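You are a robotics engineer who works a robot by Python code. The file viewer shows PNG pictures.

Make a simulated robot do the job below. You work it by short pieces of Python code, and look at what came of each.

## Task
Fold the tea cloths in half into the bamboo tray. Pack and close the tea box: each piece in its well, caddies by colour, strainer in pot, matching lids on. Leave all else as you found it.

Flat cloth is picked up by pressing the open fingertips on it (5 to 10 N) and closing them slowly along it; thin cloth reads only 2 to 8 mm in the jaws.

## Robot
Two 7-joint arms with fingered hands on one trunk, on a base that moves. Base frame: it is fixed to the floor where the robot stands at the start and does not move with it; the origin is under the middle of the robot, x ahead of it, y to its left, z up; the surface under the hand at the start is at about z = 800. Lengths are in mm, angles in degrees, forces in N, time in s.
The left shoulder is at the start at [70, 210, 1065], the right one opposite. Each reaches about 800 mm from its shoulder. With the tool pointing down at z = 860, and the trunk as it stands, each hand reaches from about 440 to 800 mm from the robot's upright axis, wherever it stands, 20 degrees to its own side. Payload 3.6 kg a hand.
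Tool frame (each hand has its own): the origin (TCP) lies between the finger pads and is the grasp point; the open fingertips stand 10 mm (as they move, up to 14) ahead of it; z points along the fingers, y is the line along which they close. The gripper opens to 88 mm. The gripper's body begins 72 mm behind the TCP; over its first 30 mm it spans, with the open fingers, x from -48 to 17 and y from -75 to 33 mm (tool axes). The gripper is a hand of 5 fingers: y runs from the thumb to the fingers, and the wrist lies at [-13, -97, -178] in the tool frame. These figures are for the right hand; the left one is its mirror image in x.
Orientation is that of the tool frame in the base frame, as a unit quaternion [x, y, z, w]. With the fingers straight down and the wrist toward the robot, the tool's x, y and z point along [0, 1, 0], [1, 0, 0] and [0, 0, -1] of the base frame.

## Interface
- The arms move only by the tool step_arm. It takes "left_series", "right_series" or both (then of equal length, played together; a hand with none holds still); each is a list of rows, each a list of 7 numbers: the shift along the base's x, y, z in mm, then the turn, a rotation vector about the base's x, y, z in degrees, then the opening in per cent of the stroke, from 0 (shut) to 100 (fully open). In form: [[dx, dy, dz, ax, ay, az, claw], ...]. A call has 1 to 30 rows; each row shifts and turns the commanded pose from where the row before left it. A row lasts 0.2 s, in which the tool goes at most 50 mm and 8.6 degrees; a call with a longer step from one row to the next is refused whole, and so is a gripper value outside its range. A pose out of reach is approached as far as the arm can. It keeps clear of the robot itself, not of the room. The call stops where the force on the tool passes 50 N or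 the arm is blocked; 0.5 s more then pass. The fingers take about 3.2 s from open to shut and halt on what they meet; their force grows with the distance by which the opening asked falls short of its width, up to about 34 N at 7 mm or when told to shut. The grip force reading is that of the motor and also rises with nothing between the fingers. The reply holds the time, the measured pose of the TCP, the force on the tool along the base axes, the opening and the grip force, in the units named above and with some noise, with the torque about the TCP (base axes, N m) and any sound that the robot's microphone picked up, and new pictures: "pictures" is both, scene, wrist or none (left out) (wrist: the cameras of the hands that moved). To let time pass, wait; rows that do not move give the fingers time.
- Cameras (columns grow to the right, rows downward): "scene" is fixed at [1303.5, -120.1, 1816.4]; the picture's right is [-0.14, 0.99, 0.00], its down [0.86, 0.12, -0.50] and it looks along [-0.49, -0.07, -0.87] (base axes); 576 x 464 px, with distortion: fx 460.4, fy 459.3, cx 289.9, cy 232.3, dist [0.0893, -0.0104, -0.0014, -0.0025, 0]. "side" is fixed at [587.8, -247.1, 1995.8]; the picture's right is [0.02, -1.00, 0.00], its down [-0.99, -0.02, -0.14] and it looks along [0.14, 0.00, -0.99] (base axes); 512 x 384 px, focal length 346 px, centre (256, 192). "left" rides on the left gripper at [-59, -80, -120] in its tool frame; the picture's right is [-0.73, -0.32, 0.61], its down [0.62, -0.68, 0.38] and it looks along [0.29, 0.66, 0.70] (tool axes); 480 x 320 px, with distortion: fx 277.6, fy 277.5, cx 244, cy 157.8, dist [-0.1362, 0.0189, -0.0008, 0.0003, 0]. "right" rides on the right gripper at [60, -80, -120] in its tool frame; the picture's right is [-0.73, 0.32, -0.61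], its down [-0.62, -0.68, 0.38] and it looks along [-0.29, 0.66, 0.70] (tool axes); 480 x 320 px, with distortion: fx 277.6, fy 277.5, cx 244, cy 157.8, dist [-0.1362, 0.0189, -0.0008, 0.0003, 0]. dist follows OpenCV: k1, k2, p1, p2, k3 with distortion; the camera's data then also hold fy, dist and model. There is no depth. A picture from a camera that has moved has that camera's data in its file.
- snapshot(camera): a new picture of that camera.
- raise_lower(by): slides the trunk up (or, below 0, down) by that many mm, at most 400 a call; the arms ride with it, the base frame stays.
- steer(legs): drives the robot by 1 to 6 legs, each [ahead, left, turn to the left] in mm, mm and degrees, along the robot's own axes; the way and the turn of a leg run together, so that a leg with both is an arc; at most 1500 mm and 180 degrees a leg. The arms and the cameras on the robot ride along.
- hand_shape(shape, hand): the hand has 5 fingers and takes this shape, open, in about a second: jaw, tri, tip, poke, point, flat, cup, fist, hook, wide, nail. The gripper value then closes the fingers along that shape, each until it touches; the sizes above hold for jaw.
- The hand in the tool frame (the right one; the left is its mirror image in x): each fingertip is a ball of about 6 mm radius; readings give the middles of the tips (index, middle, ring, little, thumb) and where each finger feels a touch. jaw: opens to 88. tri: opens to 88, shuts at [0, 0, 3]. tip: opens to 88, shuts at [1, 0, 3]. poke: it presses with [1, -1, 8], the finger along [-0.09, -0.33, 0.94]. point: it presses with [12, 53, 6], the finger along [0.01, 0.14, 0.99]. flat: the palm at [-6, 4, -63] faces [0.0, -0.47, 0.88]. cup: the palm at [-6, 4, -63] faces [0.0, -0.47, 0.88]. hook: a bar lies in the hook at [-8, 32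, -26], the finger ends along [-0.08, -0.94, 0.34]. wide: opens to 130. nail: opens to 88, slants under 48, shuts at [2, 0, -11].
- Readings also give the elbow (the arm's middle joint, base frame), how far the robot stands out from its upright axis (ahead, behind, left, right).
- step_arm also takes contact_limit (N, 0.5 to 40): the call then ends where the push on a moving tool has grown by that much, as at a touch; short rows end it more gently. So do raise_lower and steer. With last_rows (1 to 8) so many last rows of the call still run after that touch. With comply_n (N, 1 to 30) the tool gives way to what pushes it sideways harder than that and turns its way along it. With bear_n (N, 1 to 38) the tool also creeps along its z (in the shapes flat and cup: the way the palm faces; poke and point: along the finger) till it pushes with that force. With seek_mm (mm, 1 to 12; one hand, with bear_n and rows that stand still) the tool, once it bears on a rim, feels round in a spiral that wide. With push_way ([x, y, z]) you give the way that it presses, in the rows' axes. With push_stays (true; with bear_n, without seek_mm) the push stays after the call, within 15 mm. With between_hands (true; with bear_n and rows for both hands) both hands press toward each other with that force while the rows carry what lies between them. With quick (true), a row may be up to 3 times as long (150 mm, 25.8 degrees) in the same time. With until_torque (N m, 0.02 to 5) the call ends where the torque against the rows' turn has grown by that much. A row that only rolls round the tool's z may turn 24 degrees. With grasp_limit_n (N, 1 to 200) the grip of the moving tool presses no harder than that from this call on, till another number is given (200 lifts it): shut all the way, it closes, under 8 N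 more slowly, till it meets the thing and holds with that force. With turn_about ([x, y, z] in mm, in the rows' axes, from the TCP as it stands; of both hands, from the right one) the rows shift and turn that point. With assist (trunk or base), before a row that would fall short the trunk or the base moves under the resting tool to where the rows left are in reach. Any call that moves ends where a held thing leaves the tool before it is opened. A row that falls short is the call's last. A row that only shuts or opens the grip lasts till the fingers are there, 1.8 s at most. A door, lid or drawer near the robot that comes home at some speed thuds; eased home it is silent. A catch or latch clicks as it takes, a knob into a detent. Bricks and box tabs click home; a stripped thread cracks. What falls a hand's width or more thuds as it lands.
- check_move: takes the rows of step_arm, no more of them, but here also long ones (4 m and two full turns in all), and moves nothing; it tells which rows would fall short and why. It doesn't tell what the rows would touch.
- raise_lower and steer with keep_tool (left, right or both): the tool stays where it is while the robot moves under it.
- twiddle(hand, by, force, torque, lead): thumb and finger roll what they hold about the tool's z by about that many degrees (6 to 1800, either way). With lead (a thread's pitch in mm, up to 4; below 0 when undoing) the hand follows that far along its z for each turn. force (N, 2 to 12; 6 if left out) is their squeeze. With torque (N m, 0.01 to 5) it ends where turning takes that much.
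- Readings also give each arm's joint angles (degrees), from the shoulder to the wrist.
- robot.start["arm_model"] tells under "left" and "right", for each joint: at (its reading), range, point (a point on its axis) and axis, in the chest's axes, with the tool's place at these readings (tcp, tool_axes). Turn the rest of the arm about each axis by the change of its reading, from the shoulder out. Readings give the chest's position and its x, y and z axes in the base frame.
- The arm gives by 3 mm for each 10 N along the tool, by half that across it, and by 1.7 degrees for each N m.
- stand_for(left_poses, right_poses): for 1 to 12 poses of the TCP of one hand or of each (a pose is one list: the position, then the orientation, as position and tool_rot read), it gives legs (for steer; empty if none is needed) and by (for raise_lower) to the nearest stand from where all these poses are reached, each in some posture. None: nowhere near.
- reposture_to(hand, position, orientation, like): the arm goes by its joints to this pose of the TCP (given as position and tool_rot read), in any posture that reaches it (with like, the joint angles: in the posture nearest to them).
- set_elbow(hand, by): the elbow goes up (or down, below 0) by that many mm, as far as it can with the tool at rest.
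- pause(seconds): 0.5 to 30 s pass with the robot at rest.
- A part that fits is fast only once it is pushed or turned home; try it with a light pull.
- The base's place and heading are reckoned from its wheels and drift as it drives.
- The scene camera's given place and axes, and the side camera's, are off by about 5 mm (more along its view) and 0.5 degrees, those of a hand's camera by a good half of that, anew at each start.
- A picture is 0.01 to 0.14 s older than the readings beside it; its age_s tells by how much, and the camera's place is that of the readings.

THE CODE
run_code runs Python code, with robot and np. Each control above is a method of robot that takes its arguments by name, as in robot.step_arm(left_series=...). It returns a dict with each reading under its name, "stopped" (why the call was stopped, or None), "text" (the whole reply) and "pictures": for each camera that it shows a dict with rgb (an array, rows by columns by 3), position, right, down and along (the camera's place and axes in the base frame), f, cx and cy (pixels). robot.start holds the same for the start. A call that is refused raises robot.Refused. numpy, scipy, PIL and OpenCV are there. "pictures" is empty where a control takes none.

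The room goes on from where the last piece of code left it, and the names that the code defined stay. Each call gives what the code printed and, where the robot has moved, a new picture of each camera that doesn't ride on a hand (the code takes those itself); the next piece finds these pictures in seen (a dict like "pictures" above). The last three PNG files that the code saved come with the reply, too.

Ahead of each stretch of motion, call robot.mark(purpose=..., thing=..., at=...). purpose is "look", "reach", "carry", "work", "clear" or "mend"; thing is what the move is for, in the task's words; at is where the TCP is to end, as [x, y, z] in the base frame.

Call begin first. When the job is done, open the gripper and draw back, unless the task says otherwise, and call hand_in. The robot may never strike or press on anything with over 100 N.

Request:
begin()

```text
The code runs in /workdir/runs/start0.
clock: 0.0
left_position: [565.9, -56.3, 1128.4]
left_tool_rot: [0.707, 0.707, 0.0, -0.001]
left_contact_force: [0.0, 0.0, 0.0]
left_torque: [0.0, 0.0, 0.0]
left_gripper_width: 87.7
left_gripper_force: 0.0
left_shape: jaw
left_fingertips: [[-5.0, 49.7, 2.7], [9.2, 50.3, 2.8], [23.5, 50.2, -0.4], [36.2, 48.5, -15.5], [-0.1, -50.0, 1.7]]
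left_joint angles: [140.4, -1.0, -121.7, 67.6, 116.4, -67.2, 59.4]
left_elbow: [277.0, 180.0, 1291.0]
right_position: [357.5, -347.3, 1007.5]
right_tool_rot: [0.707, 0.707, 0.0, -0.002]
right_contact_force: [0.0, 0.0, 0.0]
right_torque: [0.0, 0.0, 0.0]
right_gripper_width: 87.7
right_gripper_force: 0.1
right_shape: jaw
right_fingertips: [[5.4, 49.0, 2.0], [-8.3, 49.6, 3.6], [-23.5, 50.2, 0.7], [-36.4, 48.3, -15.7], [-0.6, -50.5, 1.7]]
right_joint angles: [35.0, 129.0, -23.9, 137.9, 103.4, -45.6, 34.5]
right_elbow: [-13.0, -456.0, 1230.0]
trunk travel left (down, up): [-600.0, 340.0]
robot x, y, heading: [-3.9, 0.3, 0.1]
stands out: [630.0, 270.0, 270.0, 540.0]
chest position: [2.0, -1.6, 1064.4]
chest axes: [[1.0, 0.0, -0.0018], [0.0, 1.0, 0.0015], [0.0018, -0.0015, 1.0]]
at 0 s; pictures: scene, side
```

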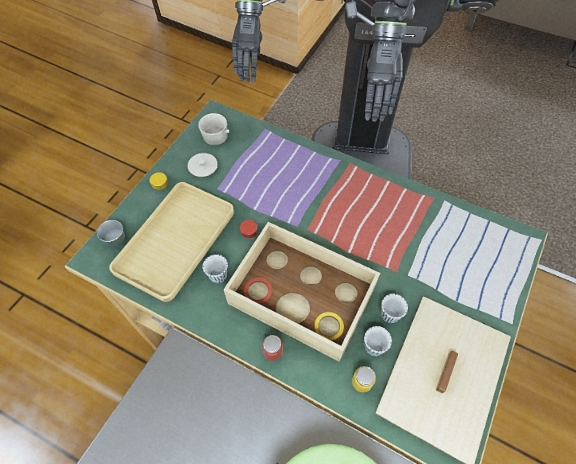

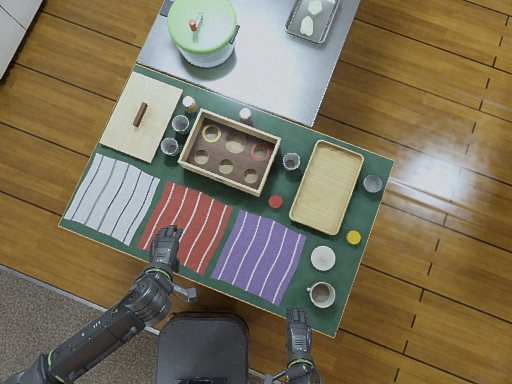

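```python
import numpy as np, cv2, json
from PIL import Image
print(robot.start.keys())
for k,v in robot.start.items():
    if k not in ('pictures',): print(k, v)
P0=robot.start['pictures']
for k,v in P0.items():
    print(k,{a:b for a,b in v.items() if a!='rgb'})
def save(img,name,scale=1,box=None):
    a=img
    if box is not None:
        a=a[box[1]:box[3],box[0]:box[2]]
    a=cv2.resize(np.ascontiguousarray(a),None,fx=scale,fy=scale,interpolation=cv2.INTER_CUBIC)
    Image.fromarray(a).save(name)
save(P0['scene']['rgb'],'a.png',3,(50,80,576,464))
save(P0['side']['rgb'],'b.png',4,(40,50,410,350))
```

```text
dict_keys(['stopped', 'text', 'clock', 'left_position', 'left_tool_rot', 'left_contact_force', 'left_torque', 'left_gripper_width', 'left_gripper_force', 'left_shape', 'left_fingertips', 'left_joint angles', 'left_elbow', 'right_position', 'right_tool_rot', 'right_contact_force', 'right_torque', 'right_gripper_width', 'right_gripper_force', 'right_shape', 'right_fingertips', 'right_joint angles', 'right_elbow', 'trunk travel left (down, up)', 'robot x, y, heading', 'stands out', 'chest position', 'chest axes', 'pictures', 'arm_model'])
stopped None
text clock: 0.0
left_position: [565.9, -56.3, 1128.4]
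left_tool_rot: [0.707, 0.707, 0.0, -0.001]
left_contact_force: [0.0, 0.0, 0.0]
left_torque: [0.0, 0.0, 0.0]
left_gripper_width: 87.7
left_gripper_force: 0.0
left_shape: jaw
left_fingertips: [[-5.0, 49.7, 2.7], [9.2, 50.3, 2.8], [23.5, 50.2, -0.4], [36.2, 48.5, -15.5], [-0.1, -50.0, 1.7]]
left_joint angles: [140.4, -1.0, -121.7, 67.6, 116.4, -67.2, 59.4]
left_elbow: [277.0, 180.0, 1291.0]
right_position: [357.5, -347.3, 1007.5]
right_tool_rot: [0.707, 0.707, 0.0, -0.002]
right_contact_force: [0.0, 0.0, 0.0]
right_torque: [0.0, 0.0, 0.0]
right_gripper_width: 87.7
right_gripper_force: 0.1
right_shape: jaw
right_fingertips: [[5.4, 49.0, 2.0], [-8.3, 49.6, 3.6], [-23.5, 50.2, 0.7], [-36.4, 48.3, -15.7], [-0.6, -50.5, 1.7]]
right_joint angles: [35.0, 129.0, -23.9, 137.9, 103.4, -45.6, 34.5]
right_elbow: [-13.0, -456.0, 1230.0]
trunk travel left (down, up): [-600.0, 340.0]
robot x, y, heading: [-3.9, 0.3, 0.1]
stands out: [630.0, 270.0, 270.0, 540.0]
chest position: [2.0, -1.6, 1064.4]
chest axes: [[1.0, 0.0, -0.0018], [0.0, 1.0, 0.0015], [0.0018, -0.0015, 1.0]]
clock 0.0
left_position [565.9, -56.3, 1128.4]
left_tool_rot [0.707, 0.707, 0.0, -0.001]
left_contact_force [0.0, 0.0, 0.0]
left_torque [0.0, 0.0, 0.0]
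left_gripper_width 87.7
left_gripper_force 0.0
left_shape jaw
left_fingertips [[-5.0, 49.7, 2.7], [9.2, 50.3, 2.8], [23.5, 50.2, -0.4], [36.2, 48.5, -15.5], [-0.1, -50.0, 1.7]]
left_joint angles [140.4, -1.0, -121.7, 67.6, 116.4, -67.2, 59.4]
left_elbow [277.0, 180.0, 1291.0]
right_position [357.5, -347.3, 1007.5]
right_tool_rot [0.707, 0.707, 0.0, -0.002]
right_contact_force [0.0, 0.0, 0.0]
right_torque [0.0, 0.0, 0.0]
right_gripper_width 87.7
right_gripper_force 0.1
right_shape jaw
right_fingertips [[5.4, 49.0, 2.0], [-8.3, 49.6, 3.6], [-23.5, 50.2, 0.7], [-36.4, 48.3, -15.7], [-0.6, -50.5, 1.7]]
right_joint angles [35.0, 129.0, -23.9, 137.9, 103.4, -45.6, 34.5]
right_elbow [-13.0, -456.0, 1230.0]
trunk travel left (down, up) [-600.0, 340.0]
robot x, y, heading [-3.9, 0.3, 0.1]
stands out [630.0, 270.0, 270.0, 540.0]
chest position [2.0, -1.6, 1064.4]
chest axes [[1.0, 0.0, -0.0018], [0.0, 1.0, 0.0015], [0.0018, -0.0015, 1.0]]
arm_model {'left': {'at': [140.38, -1.0, -121.67, 67.62, 116.39, -67.18, 59.35], 'range': [[-66.0, 170.0], [-23.0, 147.0], [-147.0, 147.0], [2.0, 144.0], [-164.0, 164.0], [-81.0, 81.0], [-172.0, 172.0]], 'point': [[68.1, 144.0, 0.0], [68.1, 211.9, -0.1], [126.6, 210.4, 70.9], [274.7, 182.2, 226.6], [344.1, 117.2, 248.9], [464.5, -39.9, 244.0], [497.7, -40.0, 200.2]], 'axis': [[0.0, -1.0, 0.0015], [-0.7715, 0.001, 0.6363], [-0.6362, 0.0162, -0.7714], [0.6624, 0.5241, -0.5353], [-0.608, 0.7935, 0.0245], [-0.6865, -0.51, -0.5183], [-0.6034, 0.0018, 0.7974]], 'slides': [False, False, False, False, False, False, False], 'tcp': [561.8, -52.9, 66.4], 'tool_axes': [[0.0009, 1.0, -0.0016], [1.0, -0.0009, 0.002], [0.002, -0.0016, -1.0]]}, 'right': {'at': [34.96, 128.98, -23.91, 137.9, 103.38, -45.62, 34.55], 'range': [[-66.0, 170.0], [-23.0, 147.0], [-147.0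, 147.0], [2.0, 144.0], [-164.0, 164.0], [-81.0, 81.0], [-172.0, 172.0]], 'point': [[68.1, -140.7, 0.5], [68.1, -208.6, 0.6], [34.8, -280.1, 48.1], [-15.8, -454.3, 166.7], [80.3, -437.1, 163.6], [256.8, -356.8, 123.3], [289.9, -356.8, 79.4]], 'axis': [[0.0, -1.0, 0.0015], [-0.8185, -0.0009, -0.5745], [-0.3614, -0.7765, 0.5161], [-0.0766, 0.5764, 0.8136], [0.8912, 0.4055, -0.2034], [0.4528, -0.8236, 0.3417], [0.6026, 0.0002, -0.798]], 'slides': [False, False, False, False, False, False, False], 'tcp': [353.8, -344.2, -54.4], 'tool_axes': [[-0.0003, 1.0, 0.0001], [1.0, 0.0003, 0.001], [0.001, 0.0001, -1.0]]}}
scene {'position': array([1303.5, -120.1, 1816.4]), 'right': array([-0.1391,  0.9903,  0.    ]), 'down': array([ 0.8591,  0.1206, -0.4974]), 'along': array([-0.4925, -0.0692, -0.8675]), 'f': 460.4, 'cx': 289.9, 'cy': 232.3, 'fy': 459.3, 'dist': array([ 0.0893, -0.0104, -0.0014, -0.0025,  0.    ]), 'model': 'radial', 'age_s': 0.118}
right {'position': array([ 278.7, -287.8, 1128.6]), 'right': array([ 0.3248, -0.7279,  0.6039]), 'down': array([-0.6821, -0.6225, -0.3835]), 'along': array([ 0.6551, -0.2873, -0.6988]), 'f': 277.6, 'cx': 244.0, 'cy': 157.8, 'fy': 277.5, 'dist': array([-0.1362,  0.0189, -0.0008,  0.0003,  0.    ]), 'model': 'radial', 'age_s': 0.13}
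left {'position': array([ 485.1, -115.7, 1248.3]), 'right': array([-0.3247, -0.7244, -0.6081]), 'down': array([-0.6813,  0.6251, -0.3809]), 'along': array([ 0.6561,  0.2907, -0.6965]), 'f': 277.6, 'cx': 244.0, 'cy': 157.8, 'fy': 277.5, 'dist': array([-0.1362,  0.0189, -0.0008,  0.0003,  0.    ]), 'model': 'radial', 'age_s': 0.124}
side {'position': array([ 587.8, -247.1, 1995.8]), 'right': array([ 0.0194, -0.9998,  0.    ]), 'down': array([-0.9895, -0.0192, -0.143 ]), 'along': array([ 0.143 ,  0.0028, -0.9897]), 'f': 345.5, 'cx': 256.0, 'cy': 192.0, 'age_s': 0.13}
at 0 s; pictures: a.png, b.png
```

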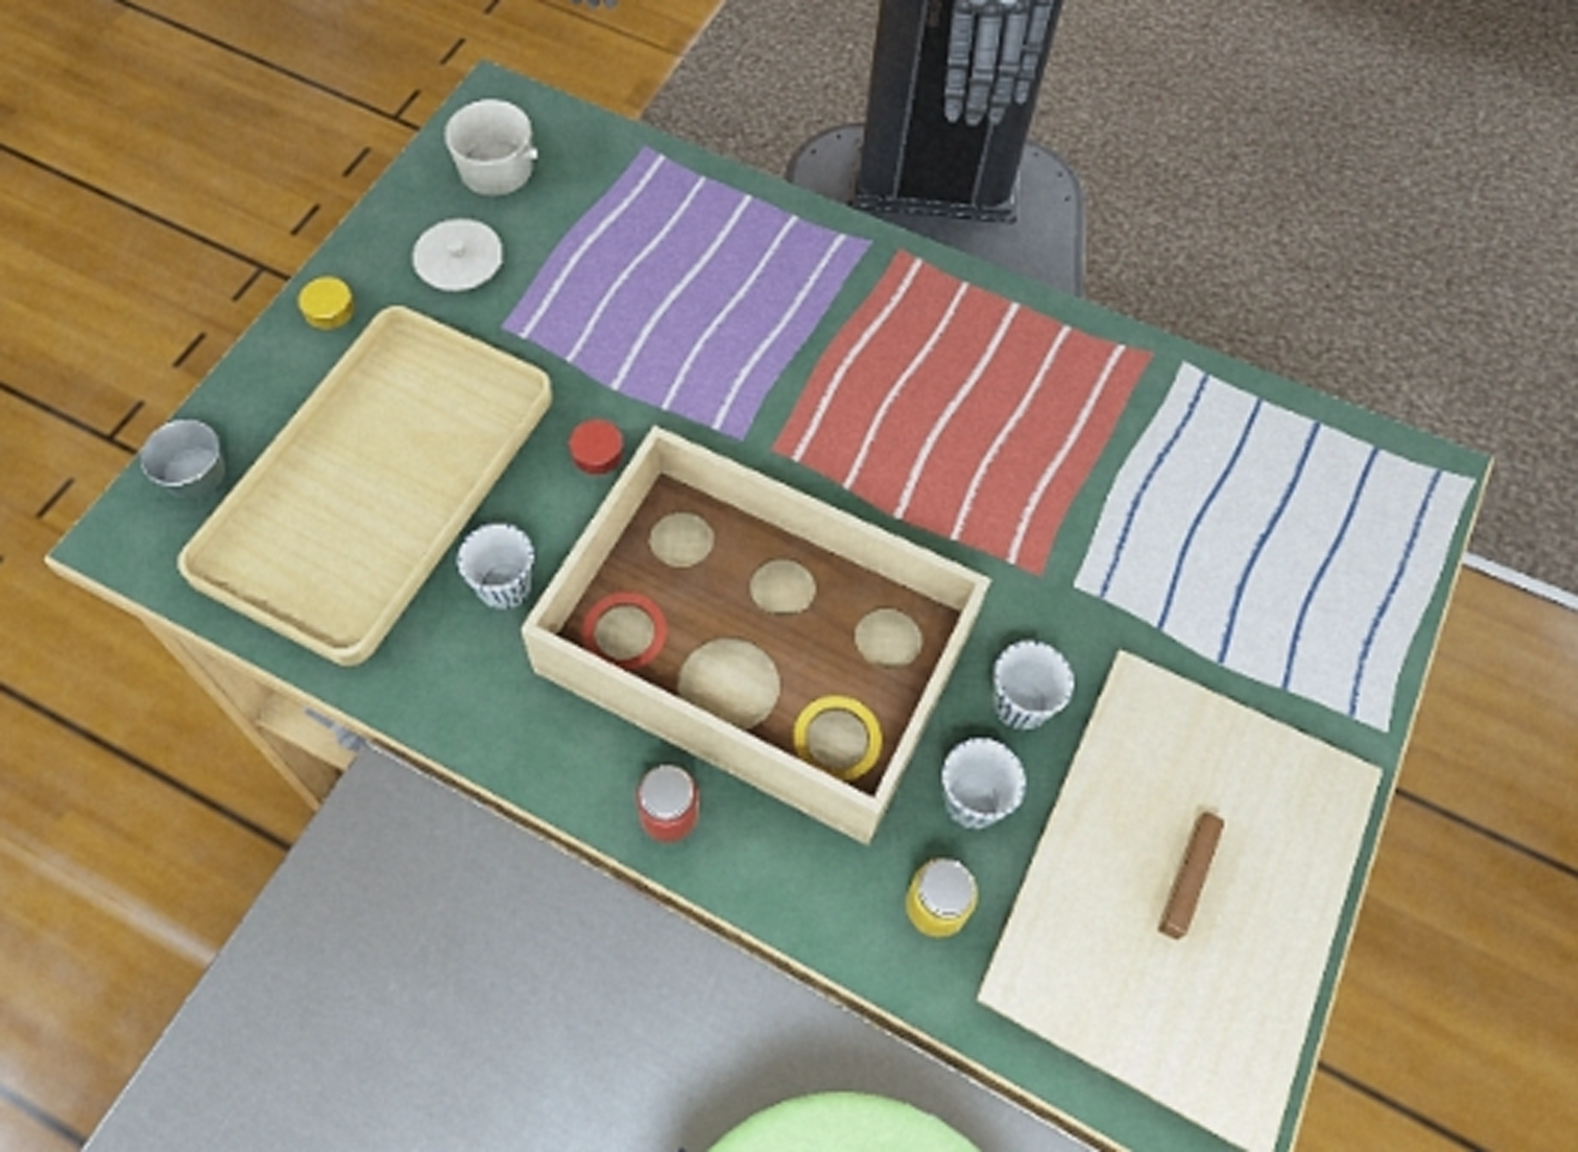

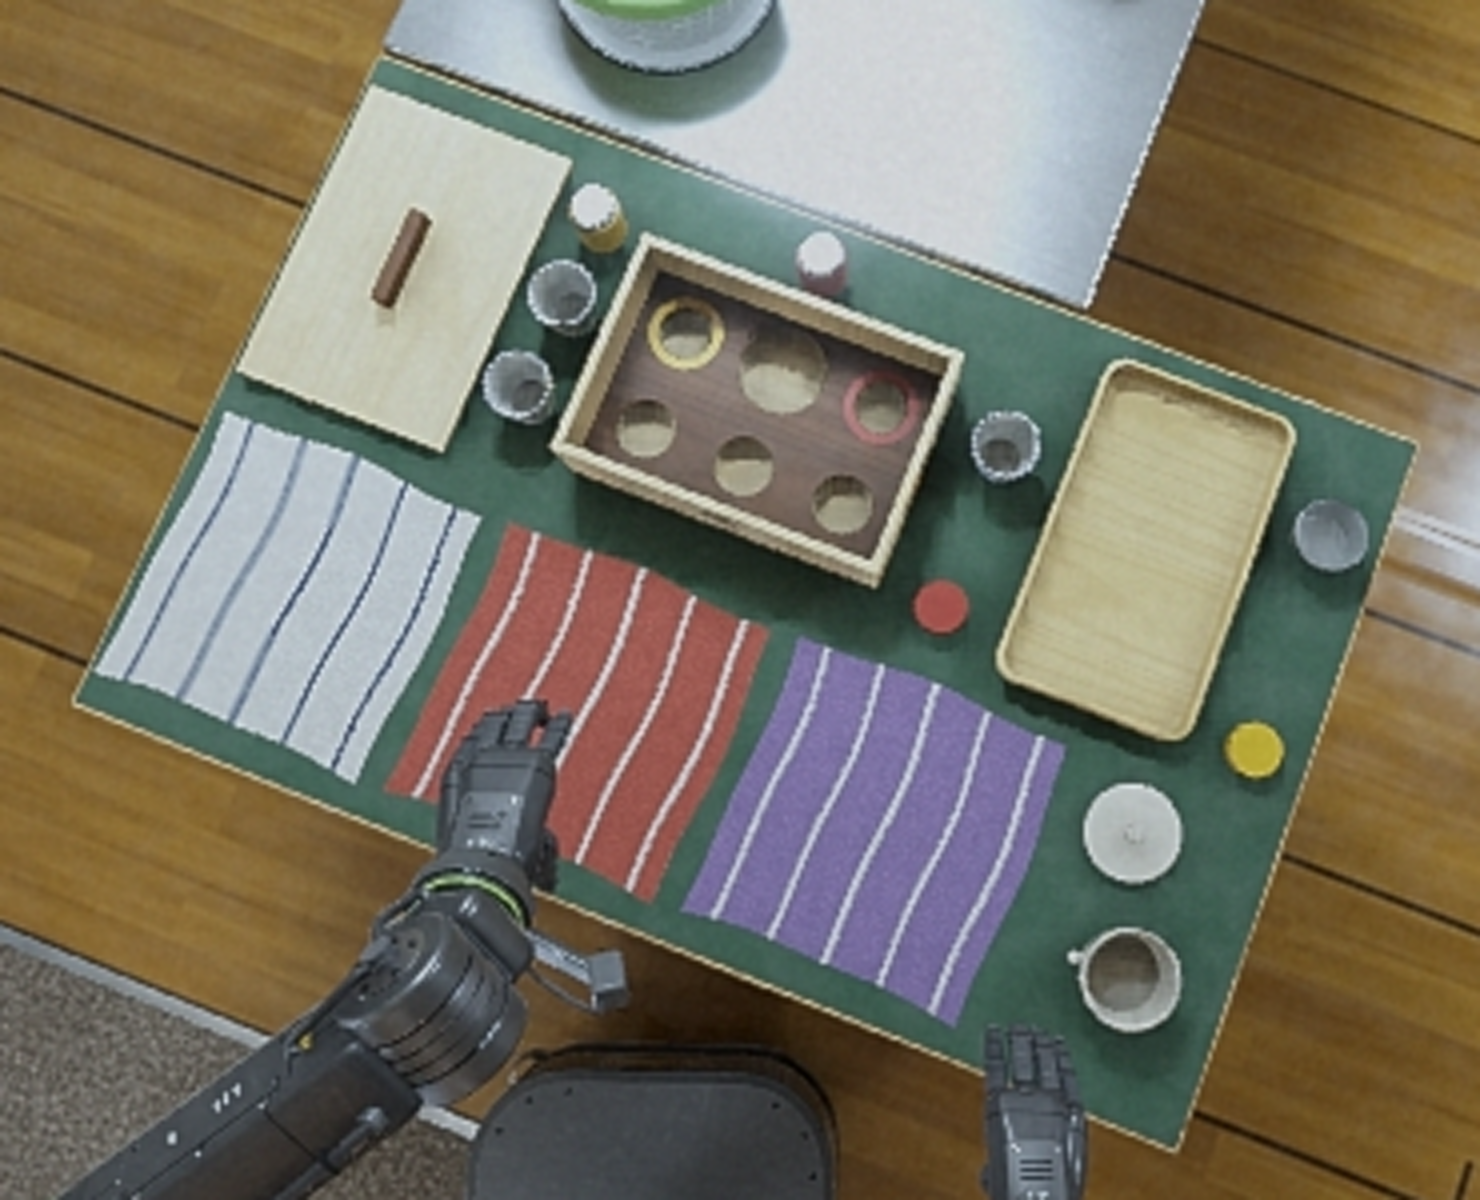

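```python
def snap(cam,n=1):
    acc=None
    for i in range(n):
        r=robot.snapshot(camera=cam)
        p=r['pictures'][cam]
        acc=p['rgb'].astype(float) if acc is None else acc+p['rgb']
    p=dict(p); p['rgb']=np.clip(acc/n+0.5,0,255).astype(np.uint8)
    return p
S={c:snap(c,6) for c in ['scene','side','left','right']}
def KD(c):
    K=np.array([[c['f'],0,c['cx']],[0,c.get('fy',c['f']),c['cy']],[0,0,1.]])
    D=np.array(c.get('dist',np.zeros(5)),float)
    return K,D
def Rc(c): return np.array([c['right'],c['down'],c['along']],float)
def proj(c,X):
    X=np.atleast_2d(np.array(X,float))
    K,D=KD(c)
    Y=(X-np.array(c['position']))@Rc(c).T
    x=Y[:,0]/Y[:,2]; y=Y[:,1]/Y[:,2]
    r2=x*x+y*y
    rad=1+D[0]*r2+D[1]*r2*r2+D[4]*r2**3
    xd=x*rad+2*D[2]*x*y+D[3]*(r2+2*x*x)
    yd=y*rad+D[2]*(r2+2*y*y)+2*D[3]*x*y
    return np.stack([K[0,0]*xd+K[0,2],K[1,1]*yd+K[1,2]],1)
def ray(c,uv):
    K,D=KD(c)
    uv=np.array(uv,float).reshape(-1,1,2)
    xy=cv2.undistortPointsIter(uv,K,D,None,None,(3,100,1e-9)).reshape(-1,2)
    d=np.c_[xy,np.ones(len(xy))]@Rc(c)
    return d/np.linalg.norm(d,axis=1,keepdims=True)
def onz(c,uv,z):
    d=ray(c,uv); p=np.array(c['position'])
    t=(z-p[2])/d[:,2]
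    return p+d*t[:,None]
def tri(obs):
    A=np.zeros((3,3));b=np.zeros(3)
    for c,uv in obs:
        d=ray(c,uv)[0];M=np.eye(3)-np.outer(d,d)
        A+=M;b+=M@np.array(c['position'])
    X=np.linalg.solve(A,b)
    return X,[np.round(proj(c,X)[0]-uv,1) for c,uv in obs]
save(S['left']['rgb'],'a.png',3)
save(S['right']['rgb'],'b.png',3)
r=robot.snapshot(camera='left'); print(r['text'])
```

```text
taken
at 0 s; pictures: a.png, b.png
```

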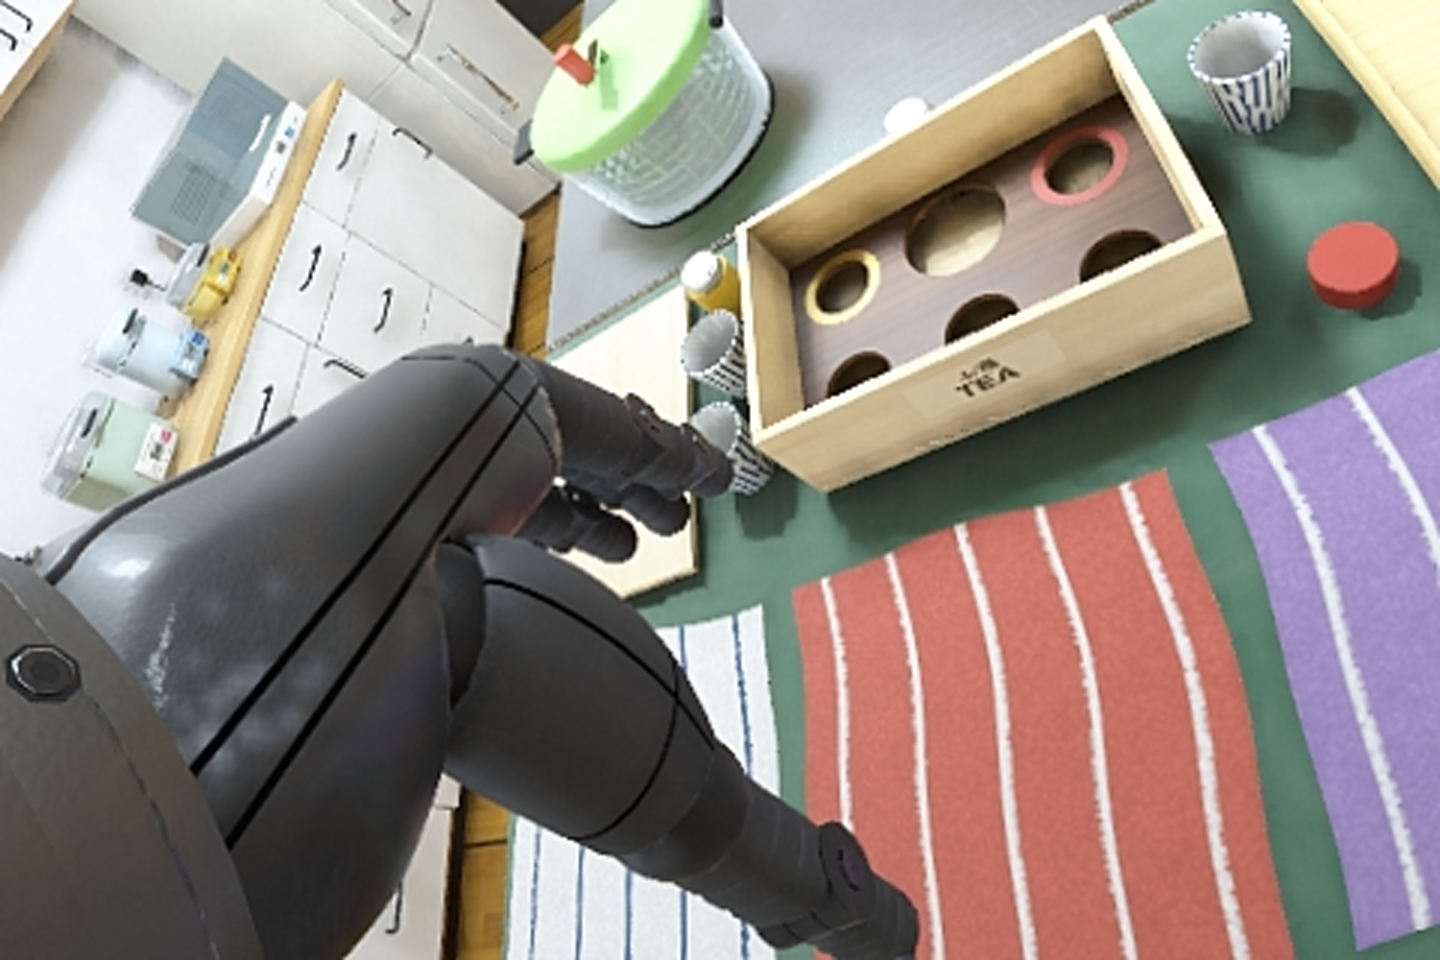

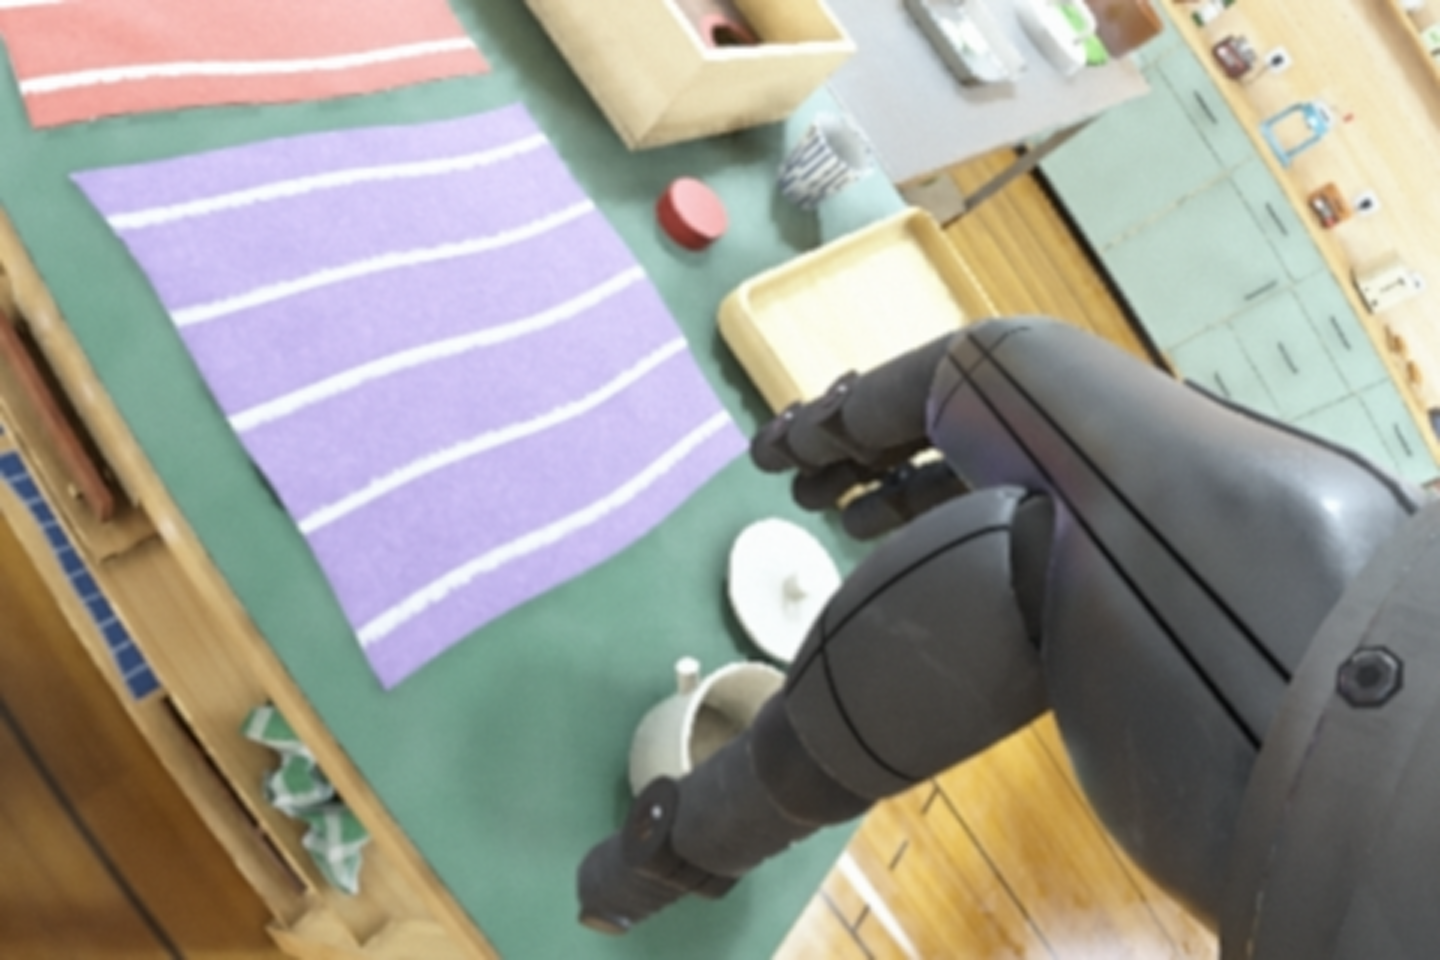

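```python
def zoom(p,name,box,scale,grid=10,pts=None):
    img=p['rgb'] if isinstance(p,dict) else p
    x0,y0,x1,y1=box
    W=int((x1-x0)*scale);H=int((y1-y0)*scale)
    # output pixel (i) centre <-> source coordinate x0+i/scale  (pixel centres at integers)
    M=np.array([[1/scale,0,x0],[0,1/scale,y0]],float)
    a=cv2.warpAffine(np.ascontiguousarray(img),M,(W,H),flags=cv2.INTER_LANCZOS4|cv2.WARP_INVERSE_MAP)
    if grid:
        for x in range(int(np.ceil(x0/grid))*grid,int(x1),grid):
            X=int(round((x-x0)*scale)); cv2.line(a,(X,0),(X,8),(255,0,0),1); cv2.putText(a,str(x),(X-12,20),0,0.4,(255,255,0),1,cv2.LINE_AA)
        for y in range(int(np.ceil(y0/grid))*grid,int(y1),grid):
            Y=int(round((y-y0)*scale)); cv2.line(a,(0,Y),(8,Y),(255,0,0),1); cv2.putText(a,str(y),(10,Y+4),0,0.4,(255,255,0),1,cv2.LINE_AA)
    if pts is not None:
        for u,v in np.array(pts).reshape(-1,2):
            X=(u-x0)*scale;Y=(v-y0)*scale
            if abs(X)<1e4 and abs(Y)<1e4: cv2.circle(a,(int(round(X*16)),int(round(Y*16))),20,(255,0,255),-1,cv2.LINE_AA,4)
    if name: Image.fromarray(a).save(name)
    return a
zoom(S['scene'],'a.png',(60,90,320,330),5,20)
zoom(S['scene'],'b.png',(290,150,560,464),4,20)
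zoom(S['side'],'c.png',(50,60,400,340),4,20)
```

```text
at 0 s; pictures: a.png, b.png, c.png
```

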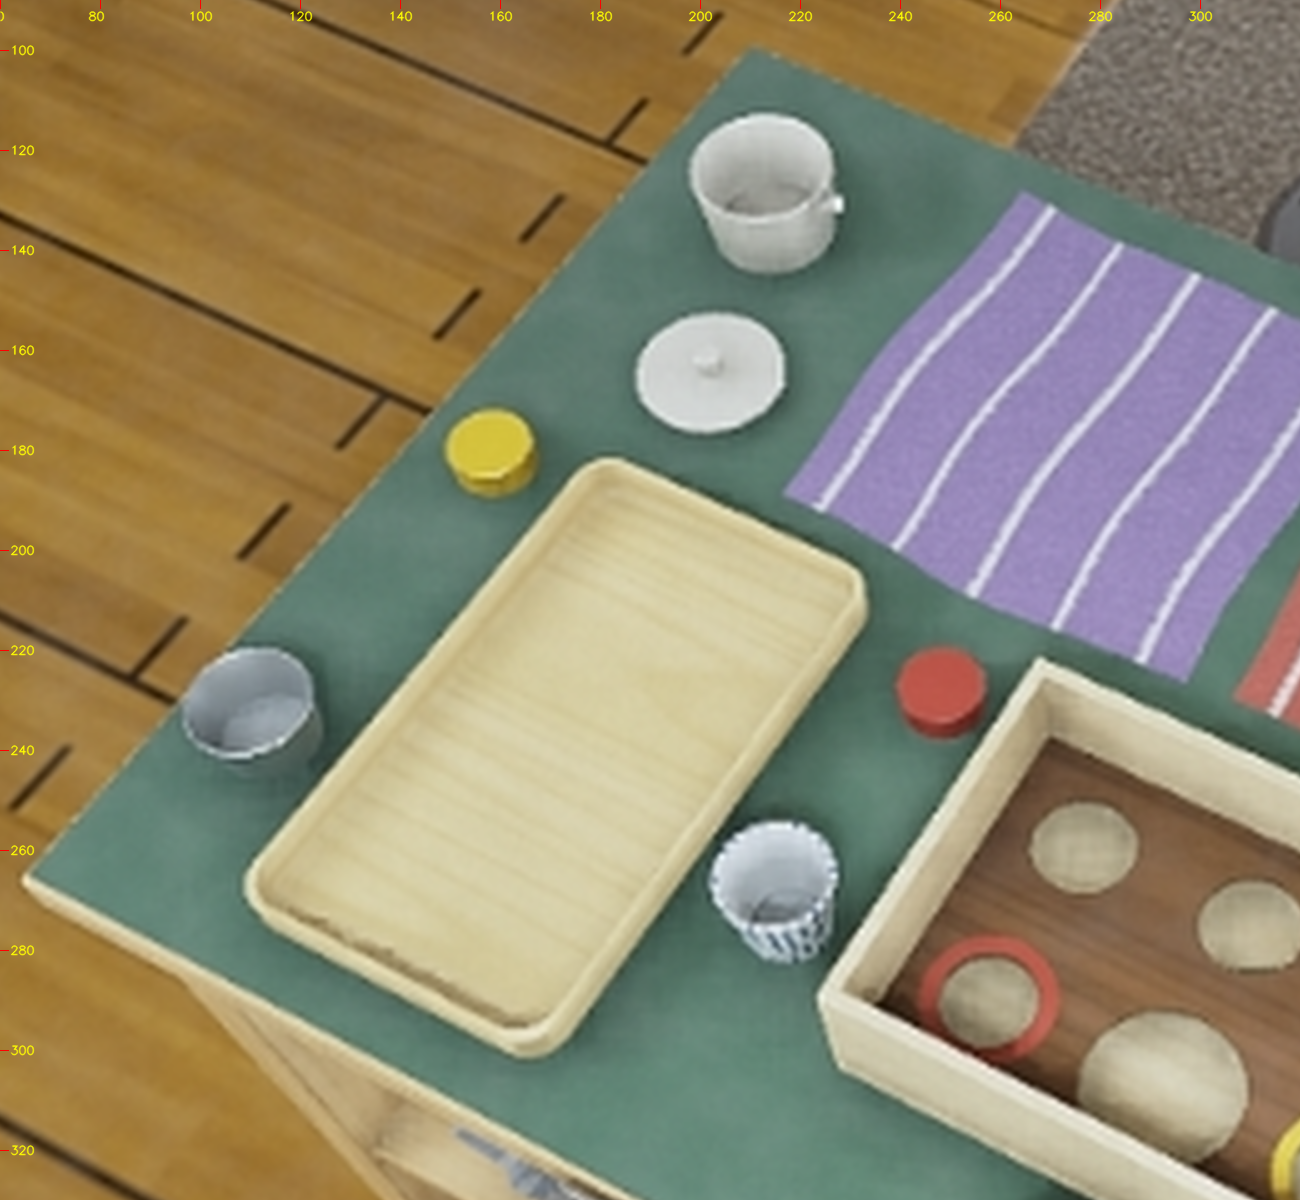

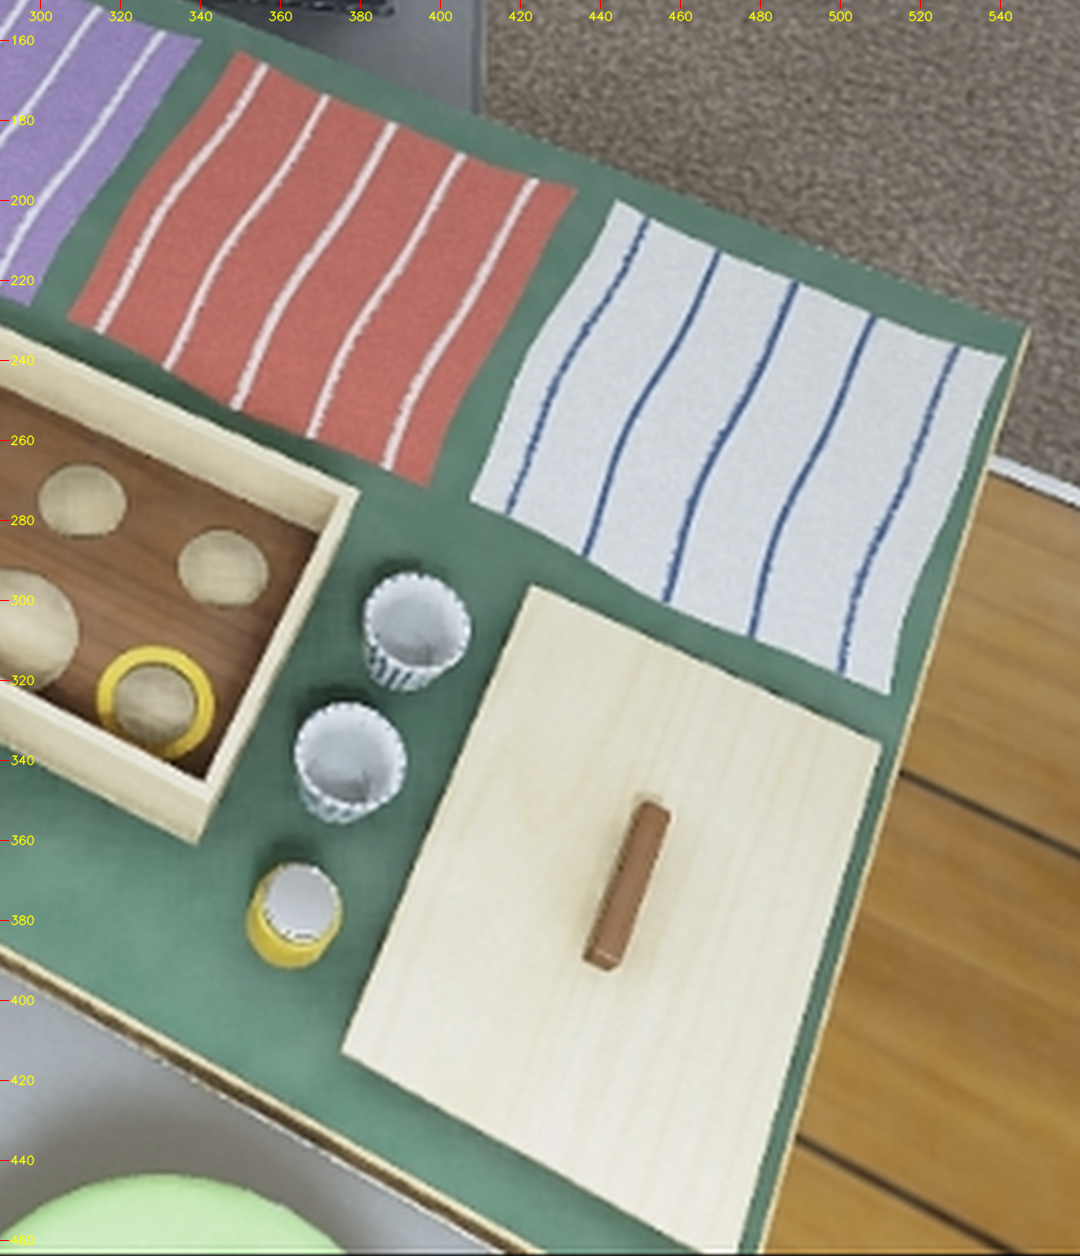

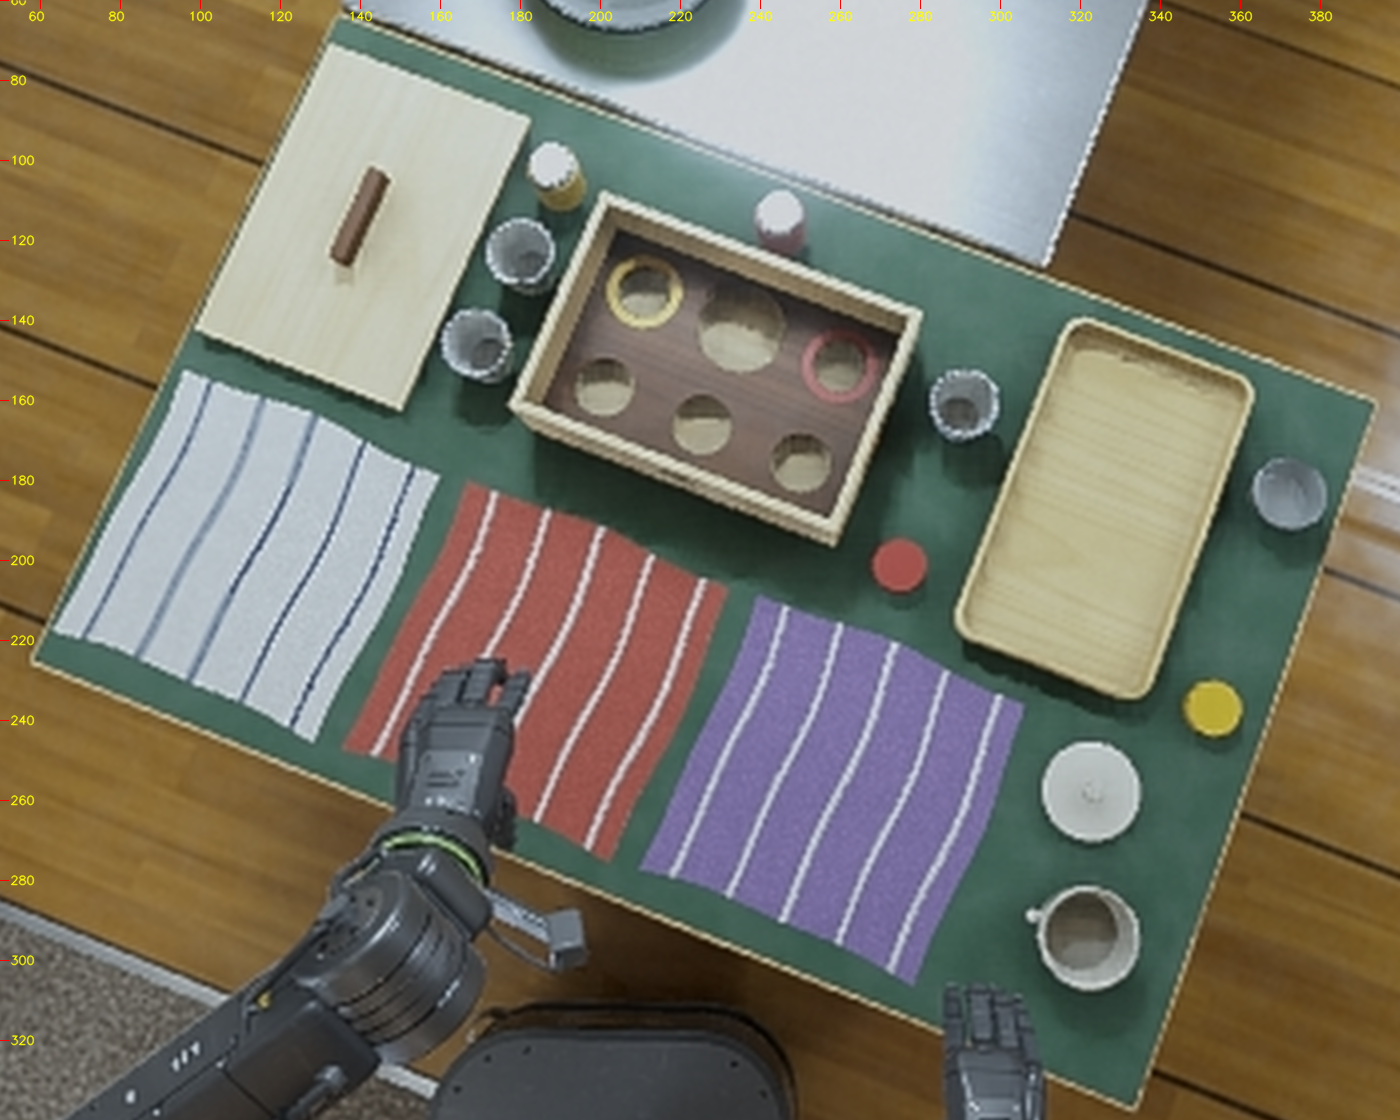

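```python
from scipy.spatial.transform import Rotation as Rot
from scipy.optimize import least_squares
sa=lambda X,Y:('scene',(60+X/5,90+Y/5))
sb=lambda X,Y:('scene',(290+X/4,150+Y/4))
sd=lambda X,Y:('side',(50+X/4,60+Y/4))
lf=lambda X,Y:('left',((X+.5)/3-.5,(Y+.5)/3-.5))
rt=lambda X,Y:('right',((X+.5)/3-.5,(Y+.5)/3-.5))
OB={
'PNR':[sa(1023,190),sd(914,984),rt(388,690)],
'PFR':[sa(783,494),sd(1025,706),rt(752,447)],
'PFL':[sa(1188,683),sd(757,596),rt(521,102),lf(1208,445)],
'PNL':[sb(203,40),sd(640,868),rt(70,174),lf(1358,950)],
'RNR':[sb(238,50),sd(611,861),rt(33,128)],
'RFR':[sb(68,319),sd(727,589),rt(493,71),lf(1167,469)],
'RFL':[sb(427,487),sd(468,481),lf(792,591)],
'RNL':[sb(578,189),sd(342,749)],
'WNR':[sb(616,199),sd(314,743)],
'WFR':[sb(470,498),sd(440,476),lf(762,604)],
'WFL':[sb(890,694),sd(183,370)],
'WNL':[sb(1006,358),sd(53,631)],
'BNR':[sa(1040,658),sd(836,546),lf(1224,228),rt(705,58)],
'BFR':[sa(818,993),sd(922,313),lf(1103,15),rt(855,47)],
'BNL':[sb(360,491),sd(510,405),lf(752,437)],
'BFL':[sb(208,802),sd(606,191),lf(737,228)],
'bNR':[lf(1250,319),rt(633,149)],
'LNR':[sb(531,585),sd(402,410),lf(696,568)],
'LNL':[sb(882,744),sd(195,329)],
'LFR':[sb(342,1050),sd(530,119)],
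'TNR':[sa(750,45),sd(1137,1108)],
'TFR':[sa(22,879),sd(1377,402)],
'TNL':[sb(1030,326),sd(31,661)],
'redlid':[sa(941,685),sd(900,565),lf(1353,256),rt(697,208)],
'yellid':[sa(490,444),sd(1213,708)],
}
for k,o in OB.items():
    X,e=tri([(S[c],np.array(uv)) for c,uv in o]); print(k,X.round(1),e)
def adj(c,p):
    d=dict(c); R=Rot.from_rotvec(np.radians(p[3:6])).as_matrix()
    d['position']=np.array(c['position'])+p[:3]
    for k in('right','down','along'): d[k]=R@np.array(c[k])
    return d
cams=['scene','side','left','right']
keys=list(OB)
def half(c):
    d=dict(c); d['cx']=c['cx']-0.5; d['cy']=c['cy']-0.5; return d
def BA(hf):
    B={c:(half(S[c]) if hf else S[c]) for c in cams}
    X0=np.array([tri([(B[c],np.array(uv)) for c,uv in OB[k]])[0] for k in keys])
    def res(x):
        C={c:adj(B[c],x[6*i:6*i+6]) for i,c in enumerate(cams)}
        zc=x[24]; X=x[25:].reshape(-1,3); r=[]
        for k,Xk in zip(keys,X):
            for c,uv in OB[k]: r+=list((proj(C[c],Xk)[0]-uv)/0.4)
            if k[0] in 'PRW': r.append((Xk[2]-zc)/1.0)
        for i,c in enumerate(cams):
            s=1 if i<2 else 0.55
            r+=list(x[6*i:6*i+3]/(4*s))+list(x[6*i+3:6*i+6]/(0.35*s))
        return np.array(r)
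    s=least_squares(res,np.r_[np.zeros(24),802,X0.ravel()],loss='soft_l1')
    print('cost',s.cost,'zc',s.x[24]); print(s.x[:24].reshape(4,6).round(2))
    return {c:adj(B[c],s.x[6*i:6*i+6]) for i,c in enumerate(cams)},dict(zip(keys,s.x[25:].reshape(-1,3))),s.x
C0,X0,_=BA(False)
C1,X1,xba=BA(True)
for k in keys: print(k,X0[k].round(1),X1[k].round(1))
```

```text
PNR [ 380.7 -327.8  793.6] [array([-1.2, -1. ]), array([ 0.3, -1.3]), array([-4.9, -0.2])]
PFR [ 613.2 -420.9  796.1] [array([-1.6, -1.6]), array([ 0.3, -1. ]), array([-3.7, -0.9])]
PFL [ 701.7 -188.1  796.2] [array([-1.4, -1.2]), array([ 0.5, -0.4]), array([-4.8,  0.2]), array([-2. , -2.9])]
PNL [468.5 -94.2 795.4] [array([-0.3, -1.2]), array([ 0.2, -0.4]), array([-6.1,  1. ]), array([-2.2, -5.6])]
RNR [476.7 -69.5 796.3] [array([-0.5, -0.6]), array([ 0.3, -1.3]), array([-3.1,  0.2])]
RFR [ 707.  -162.8  795. ] [array([-1.3, -1.2]), array([ 0.8, -0.3]), array([-5. ,  0.3]), array([-2.6, -3. ])]
RFL [796.   72.2 791.2] [array([0.2, 0.3]), array([-0.1,  0.5]), array([-0.1, -0.7])]
RNL [561.8 165.7 792.4] [array([ 0.5, -0.1]), array([ 0.4, -0. ])]
WNR [566.4 190.2 792.2] [array([ 0.5, -0.1]), array([ 0.4, -0. ])]
WFR [800.6  96.7 793.5] [array([-0.1,  0.2]), array([-0.1,  0.2]), array([-0.1, -0.2])]
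WFL [891.4 327.9 800. ] [array([ 0.4, -0. ]), array([0.2, 0. ])]
WNL [657.9 421.4 796.3] [array([ 0.9, -0.1]), array([ 0.6, -0. ])]
BNR [ 742.3 -254.8  879.6] [array([-1.3, -2.9]), array([ 0.3, -2.4]), array([-0.3, -0.3]), array([-4.3,  0.7])]
BFR [ 931.  -323.4  878.9] [array([-2.1, -0.8]), array([0.3, 0.3]), array([-2. , -1.2]), array([-2.7, -0.1])]
BNL [846.9  17.2 879.1] [array([-0.6,  0.1]), array([ 0.1, -0. ]), array([-0.7,  0.6])]
BFL [1032.6  -52.1  876.5] [array([-0.7,  0.6]), array([-0.4,  0.6]), array([-0.3, -0.4])]
bNR [ 739.8 -256.6  802.8] [array([ 1.1, -3.2]), array([-2.9, -0.4])]
LNR [856.9 130.3 803.5] [array([0. , 0.3]), array([0.1, 0.3]), array([-0.3, -0.2])]
LNL [925.8 315.2 811.7] [array([0.2, 0. ]), array([0.1, 0. ])]
LFR [1127.7   30.4  810.9] [array([-0.4,  0. ]), array([-0.2,  0. ])]
TNR [ 275.9 -514.9  774.6] [array([-0.6, -0. ]), array([-0.5,  0.1])]
TFR [ 886.3 -735.6  781.7] [array([-1.5, -0. ]), array([-0.9,  0.3])]
TNL [631.7 438.8 795.1] [array([ 0.7, -0.1]), array([ 0.5, -0. ])]
redlid [ 728.2 -311.3  809.4] [array([-1.4, -1.2]), array([0.4, 0. ]), array([-2.5, -2.1]), array([-3.5,  0.3])]
yellid [ 610.6 -578.8  799.3] [array([-0.8, -0. ]), array([-0.6,  0.1])]
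cost 29.394946145631625 zc 802.210694488107
[[ 1.09 -1.84  2.21 -0.31  0.4  -0.22]
 [ 0.55  1.32 -4.15 -0.18  0.12 -0.05]
 [ 2.09 -2.63 -0.08 -0.14 -0.29  0.14]
 [-4.76  3.21  0.37  0.04  0.01  0.12]]
cost 30.474046898116825 zc 801.7150012139855
[[ 0.83 -2.9   2.51 -0.34  0.44 -0.19]
 [ 0.96  2.21 -4.08 -0.16  0.08 -0.05]
 [ 2.   -2.85  0.18 -0.14 -0.36  0.12]
 [-4.91  3.52  0.04  0.05  0.03  0.17]]
PNR [ 376.4 -327.9  802.3] [ 376.1 -328.3  801.8]
PFR [ 607.6 -421.4  801.7] [ 607.3 -421.9  801.3]
PFL [ 697.9 -189.8  802.4] [ 697.6 -190.2  801.9]
PNL [466.2 -96.9 802.2] [465.8 -97.2 801.7]
RNR [471.2 -71.4 802.5] [470.8 -71.7 802. ]
RFR [ 702.5 -165.   801.9] [ 702.2 -165.4  801.4]
RFL [792.5  65.4 801.9] [792.2  65.1 801.3]
RNL [560.1 158.9 802.3] [559.7 158.6 801.8]
WNR [564.9 183.2 802.2] [564.5 182.9 801.7]
WFR [797.6  90.  802.7] [797.2  89.7 802.2]
WFL [887.1 321.5 802.3] [886.8 321.2 801.9]
WNL [655.7 413.5 802.2] [655.3 413.3 801.7]
BNR [ 742.4 -255.6  884.6] [ 742.2 -256.1  884.2]
BFR [ 925.9 -323.9  884.1] [ 925.7 -324.5  883.7]
BNL [843.3  11.5 887.2] [843.   11.1 886.7]
BFL [1027.1  -56.6  884.1] [1026.8  -57.1  883.6]
bNR [ 743.4 -255.9  800.8] [ 743.1 -256.5  800.2]
LNR [853.2 123.3 812.2] [852.9 123.  811.6]
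LNL [921.6 308.7 814.5] [921.3 308.3 814.2]
LFR [1122.1   24.6  813.3] [1121.8   24.2  813.1]
TNR [ 280.5 -512.4  798.6] [ 280.3 -512.8  798.4]
TFR [ 880.3 -733.9  797.1] [ 880.1 -734.9  796.3]
TNL [629.7 431.  801.3] [629.3 430.7 800.8]
redlid [ 724.4 -311.9  815.7] [ 724.1 -312.4  815.2]
yellid [ 608.4 -577.4  817.2] [ 608.  -578.1  816.7]
at 0 s; pictures: none, as the robot has not moved
```

```python
C=C0; xba=_ if False else xba
C0,X0,xba=BA(False); C=C0
ang=lambda a,b:np.degrees(np.arctan2(*(X0[b]-X0[a])[1::-1]))
print(ang('TNR','TFR'),ang('TNR','TNL')-90,ang('BNR','BFR'),ang('BNL','BFL'),ang('BNR','BNL')-90,ang('BFR','BFL')-90,ang('LNR','LFR'),ang('LNR','LNL')-90)
TH=np.radians(-20.4)
RT=np.array([[np.cos(TH),-np.sin(TH),0],[np.sin(TH),np.cos(TH),0],[0,0,1]])
def T2B(p): return np.array(p,float)@RT.T
def B2T(p): return np.array(p,float)@RT
for k in keys: print(k,B2T(X0[k]).round(1))
def plan(c,z,ur=(400,1130),vr=(-420,680),s=1.4,name=None,grid=50,pts=None):
    W=int((vr[1]-vr[0])*s);H=int((ur[1]-ur[0])*s)
    v=vr[1]-np.arange(W)/s;u=ur[1]-np.arange(H)/s
    V,U=np.meshgrid(v,u)
    X=T2B(np.stack([U.ravel(),V.ravel(),np.full(U.size,z)],1))
    uv=proj(c,X).astype(np.float32).reshape(H,W,2)
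    dep=((X-c['position'])@np.array(c['along'])).reshape(H,W)
    dd=np.linalg.norm(X-c['position'],axis=1).reshape(H,W)
    uv[dep/dd<0.6]=-100
    a=cv2.remap(np.ascontiguousarray(c['rgb']),uv[...,0],uv[...,1],cv2.INTER_CUBIC)
    if grid:
        for x in range(int(np.ceil(vr[0]/grid))*grid,int(vr[1]),grid):
            X_=int(round((vr[1]-x)*s)); cv2.line(a,(X_,0),(X_,8),(255,0,0),1); cv2.putText(a,str(x),(X_-12,20),0,0.4,(255,255,0),1,cv2.LINE_AA)
        for y in range(int(np.ceil(ur[0]/grid))*grid,int(ur[1]),grid):
            Y=int(round((ur[1]-y)*s)); cv2.line(a,(0,Y),(8,Y),(255,0,0),1); cv2.putText(a,str(y),(10,Y+4),0,0.4,(255,255,0),1,cv2.LINE_AA)
    if pts is not None:
        for p in pts:
            cv2.circle(a,(int(round((vr[1]-p[1])*s*16)),int(round((ur[1]-p[0])*s*16))),24,(255,0,255),-1,cv2.LINE_AA,4)
    if name: Image.fromarray(a).save(name)
    return a
plan(C['side'],801,name='a.png'); plan(C['scene'],801,name='b.png');
```

```text
cost 29.394946145631625 zc 802.210694488107
[[ 1.09 -1.84  2.21 -0.31  0.4  -0.22]
 [ 0.55  1.32 -4.15 -0.18  0.12 -0.05]
 [ 2.09 -2.63 -0.08 -0.14 -0.29  0.14]
 [-4.76  3.21  0.37  0.04  0.01  0.12]]
-20.274130890658085 -20.31173960940677 -20.3983663568217 -20.328748450336153 -20.697644092855697 -20.72450805619542 -20.14683344129341 -20.234648570776642
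PNR [ 467.1 -176.2  802.3]
PFR [ 716.4 -183.2  801.7]
PFL [720.3  65.4 802.4]
PNL [470.7  71.6 802.2]
RNR [466.6  97.3 802.5]
RFR [716.   90.3 801.9]
RFL [720.  337.6 801.9]
RNL [469.6 344.2 802.3]
WNR [465.6 368.6 802.2]
WFR [716.2 362.4 802.7]
WFL [719.4 610.6 802.3]
WNL [470.4 616.1 802.2]
BNR [785.   19.2 884.6]
BFR [980.8  19.2 884.1]
BNL [786.4 304.7 887.2]
BFL [982.4 304.9 884.1]
bNR [786.   19.2 800.8]
LNR [756.8 413.  812.2]
LNL [756.2 610.6 814.5]
LFR [1043.1  414.2  813.3]
TNR [ 441.5 -382.4  798.6]
TFR [1080.9 -381.   797.1]
TNL [440.  623.4 801.3]
redlid [787.6 -39.8 815.7]
yellid [ 771.5 -329.2  817.2]
at 0 s; pictures: a.png, b.png
```

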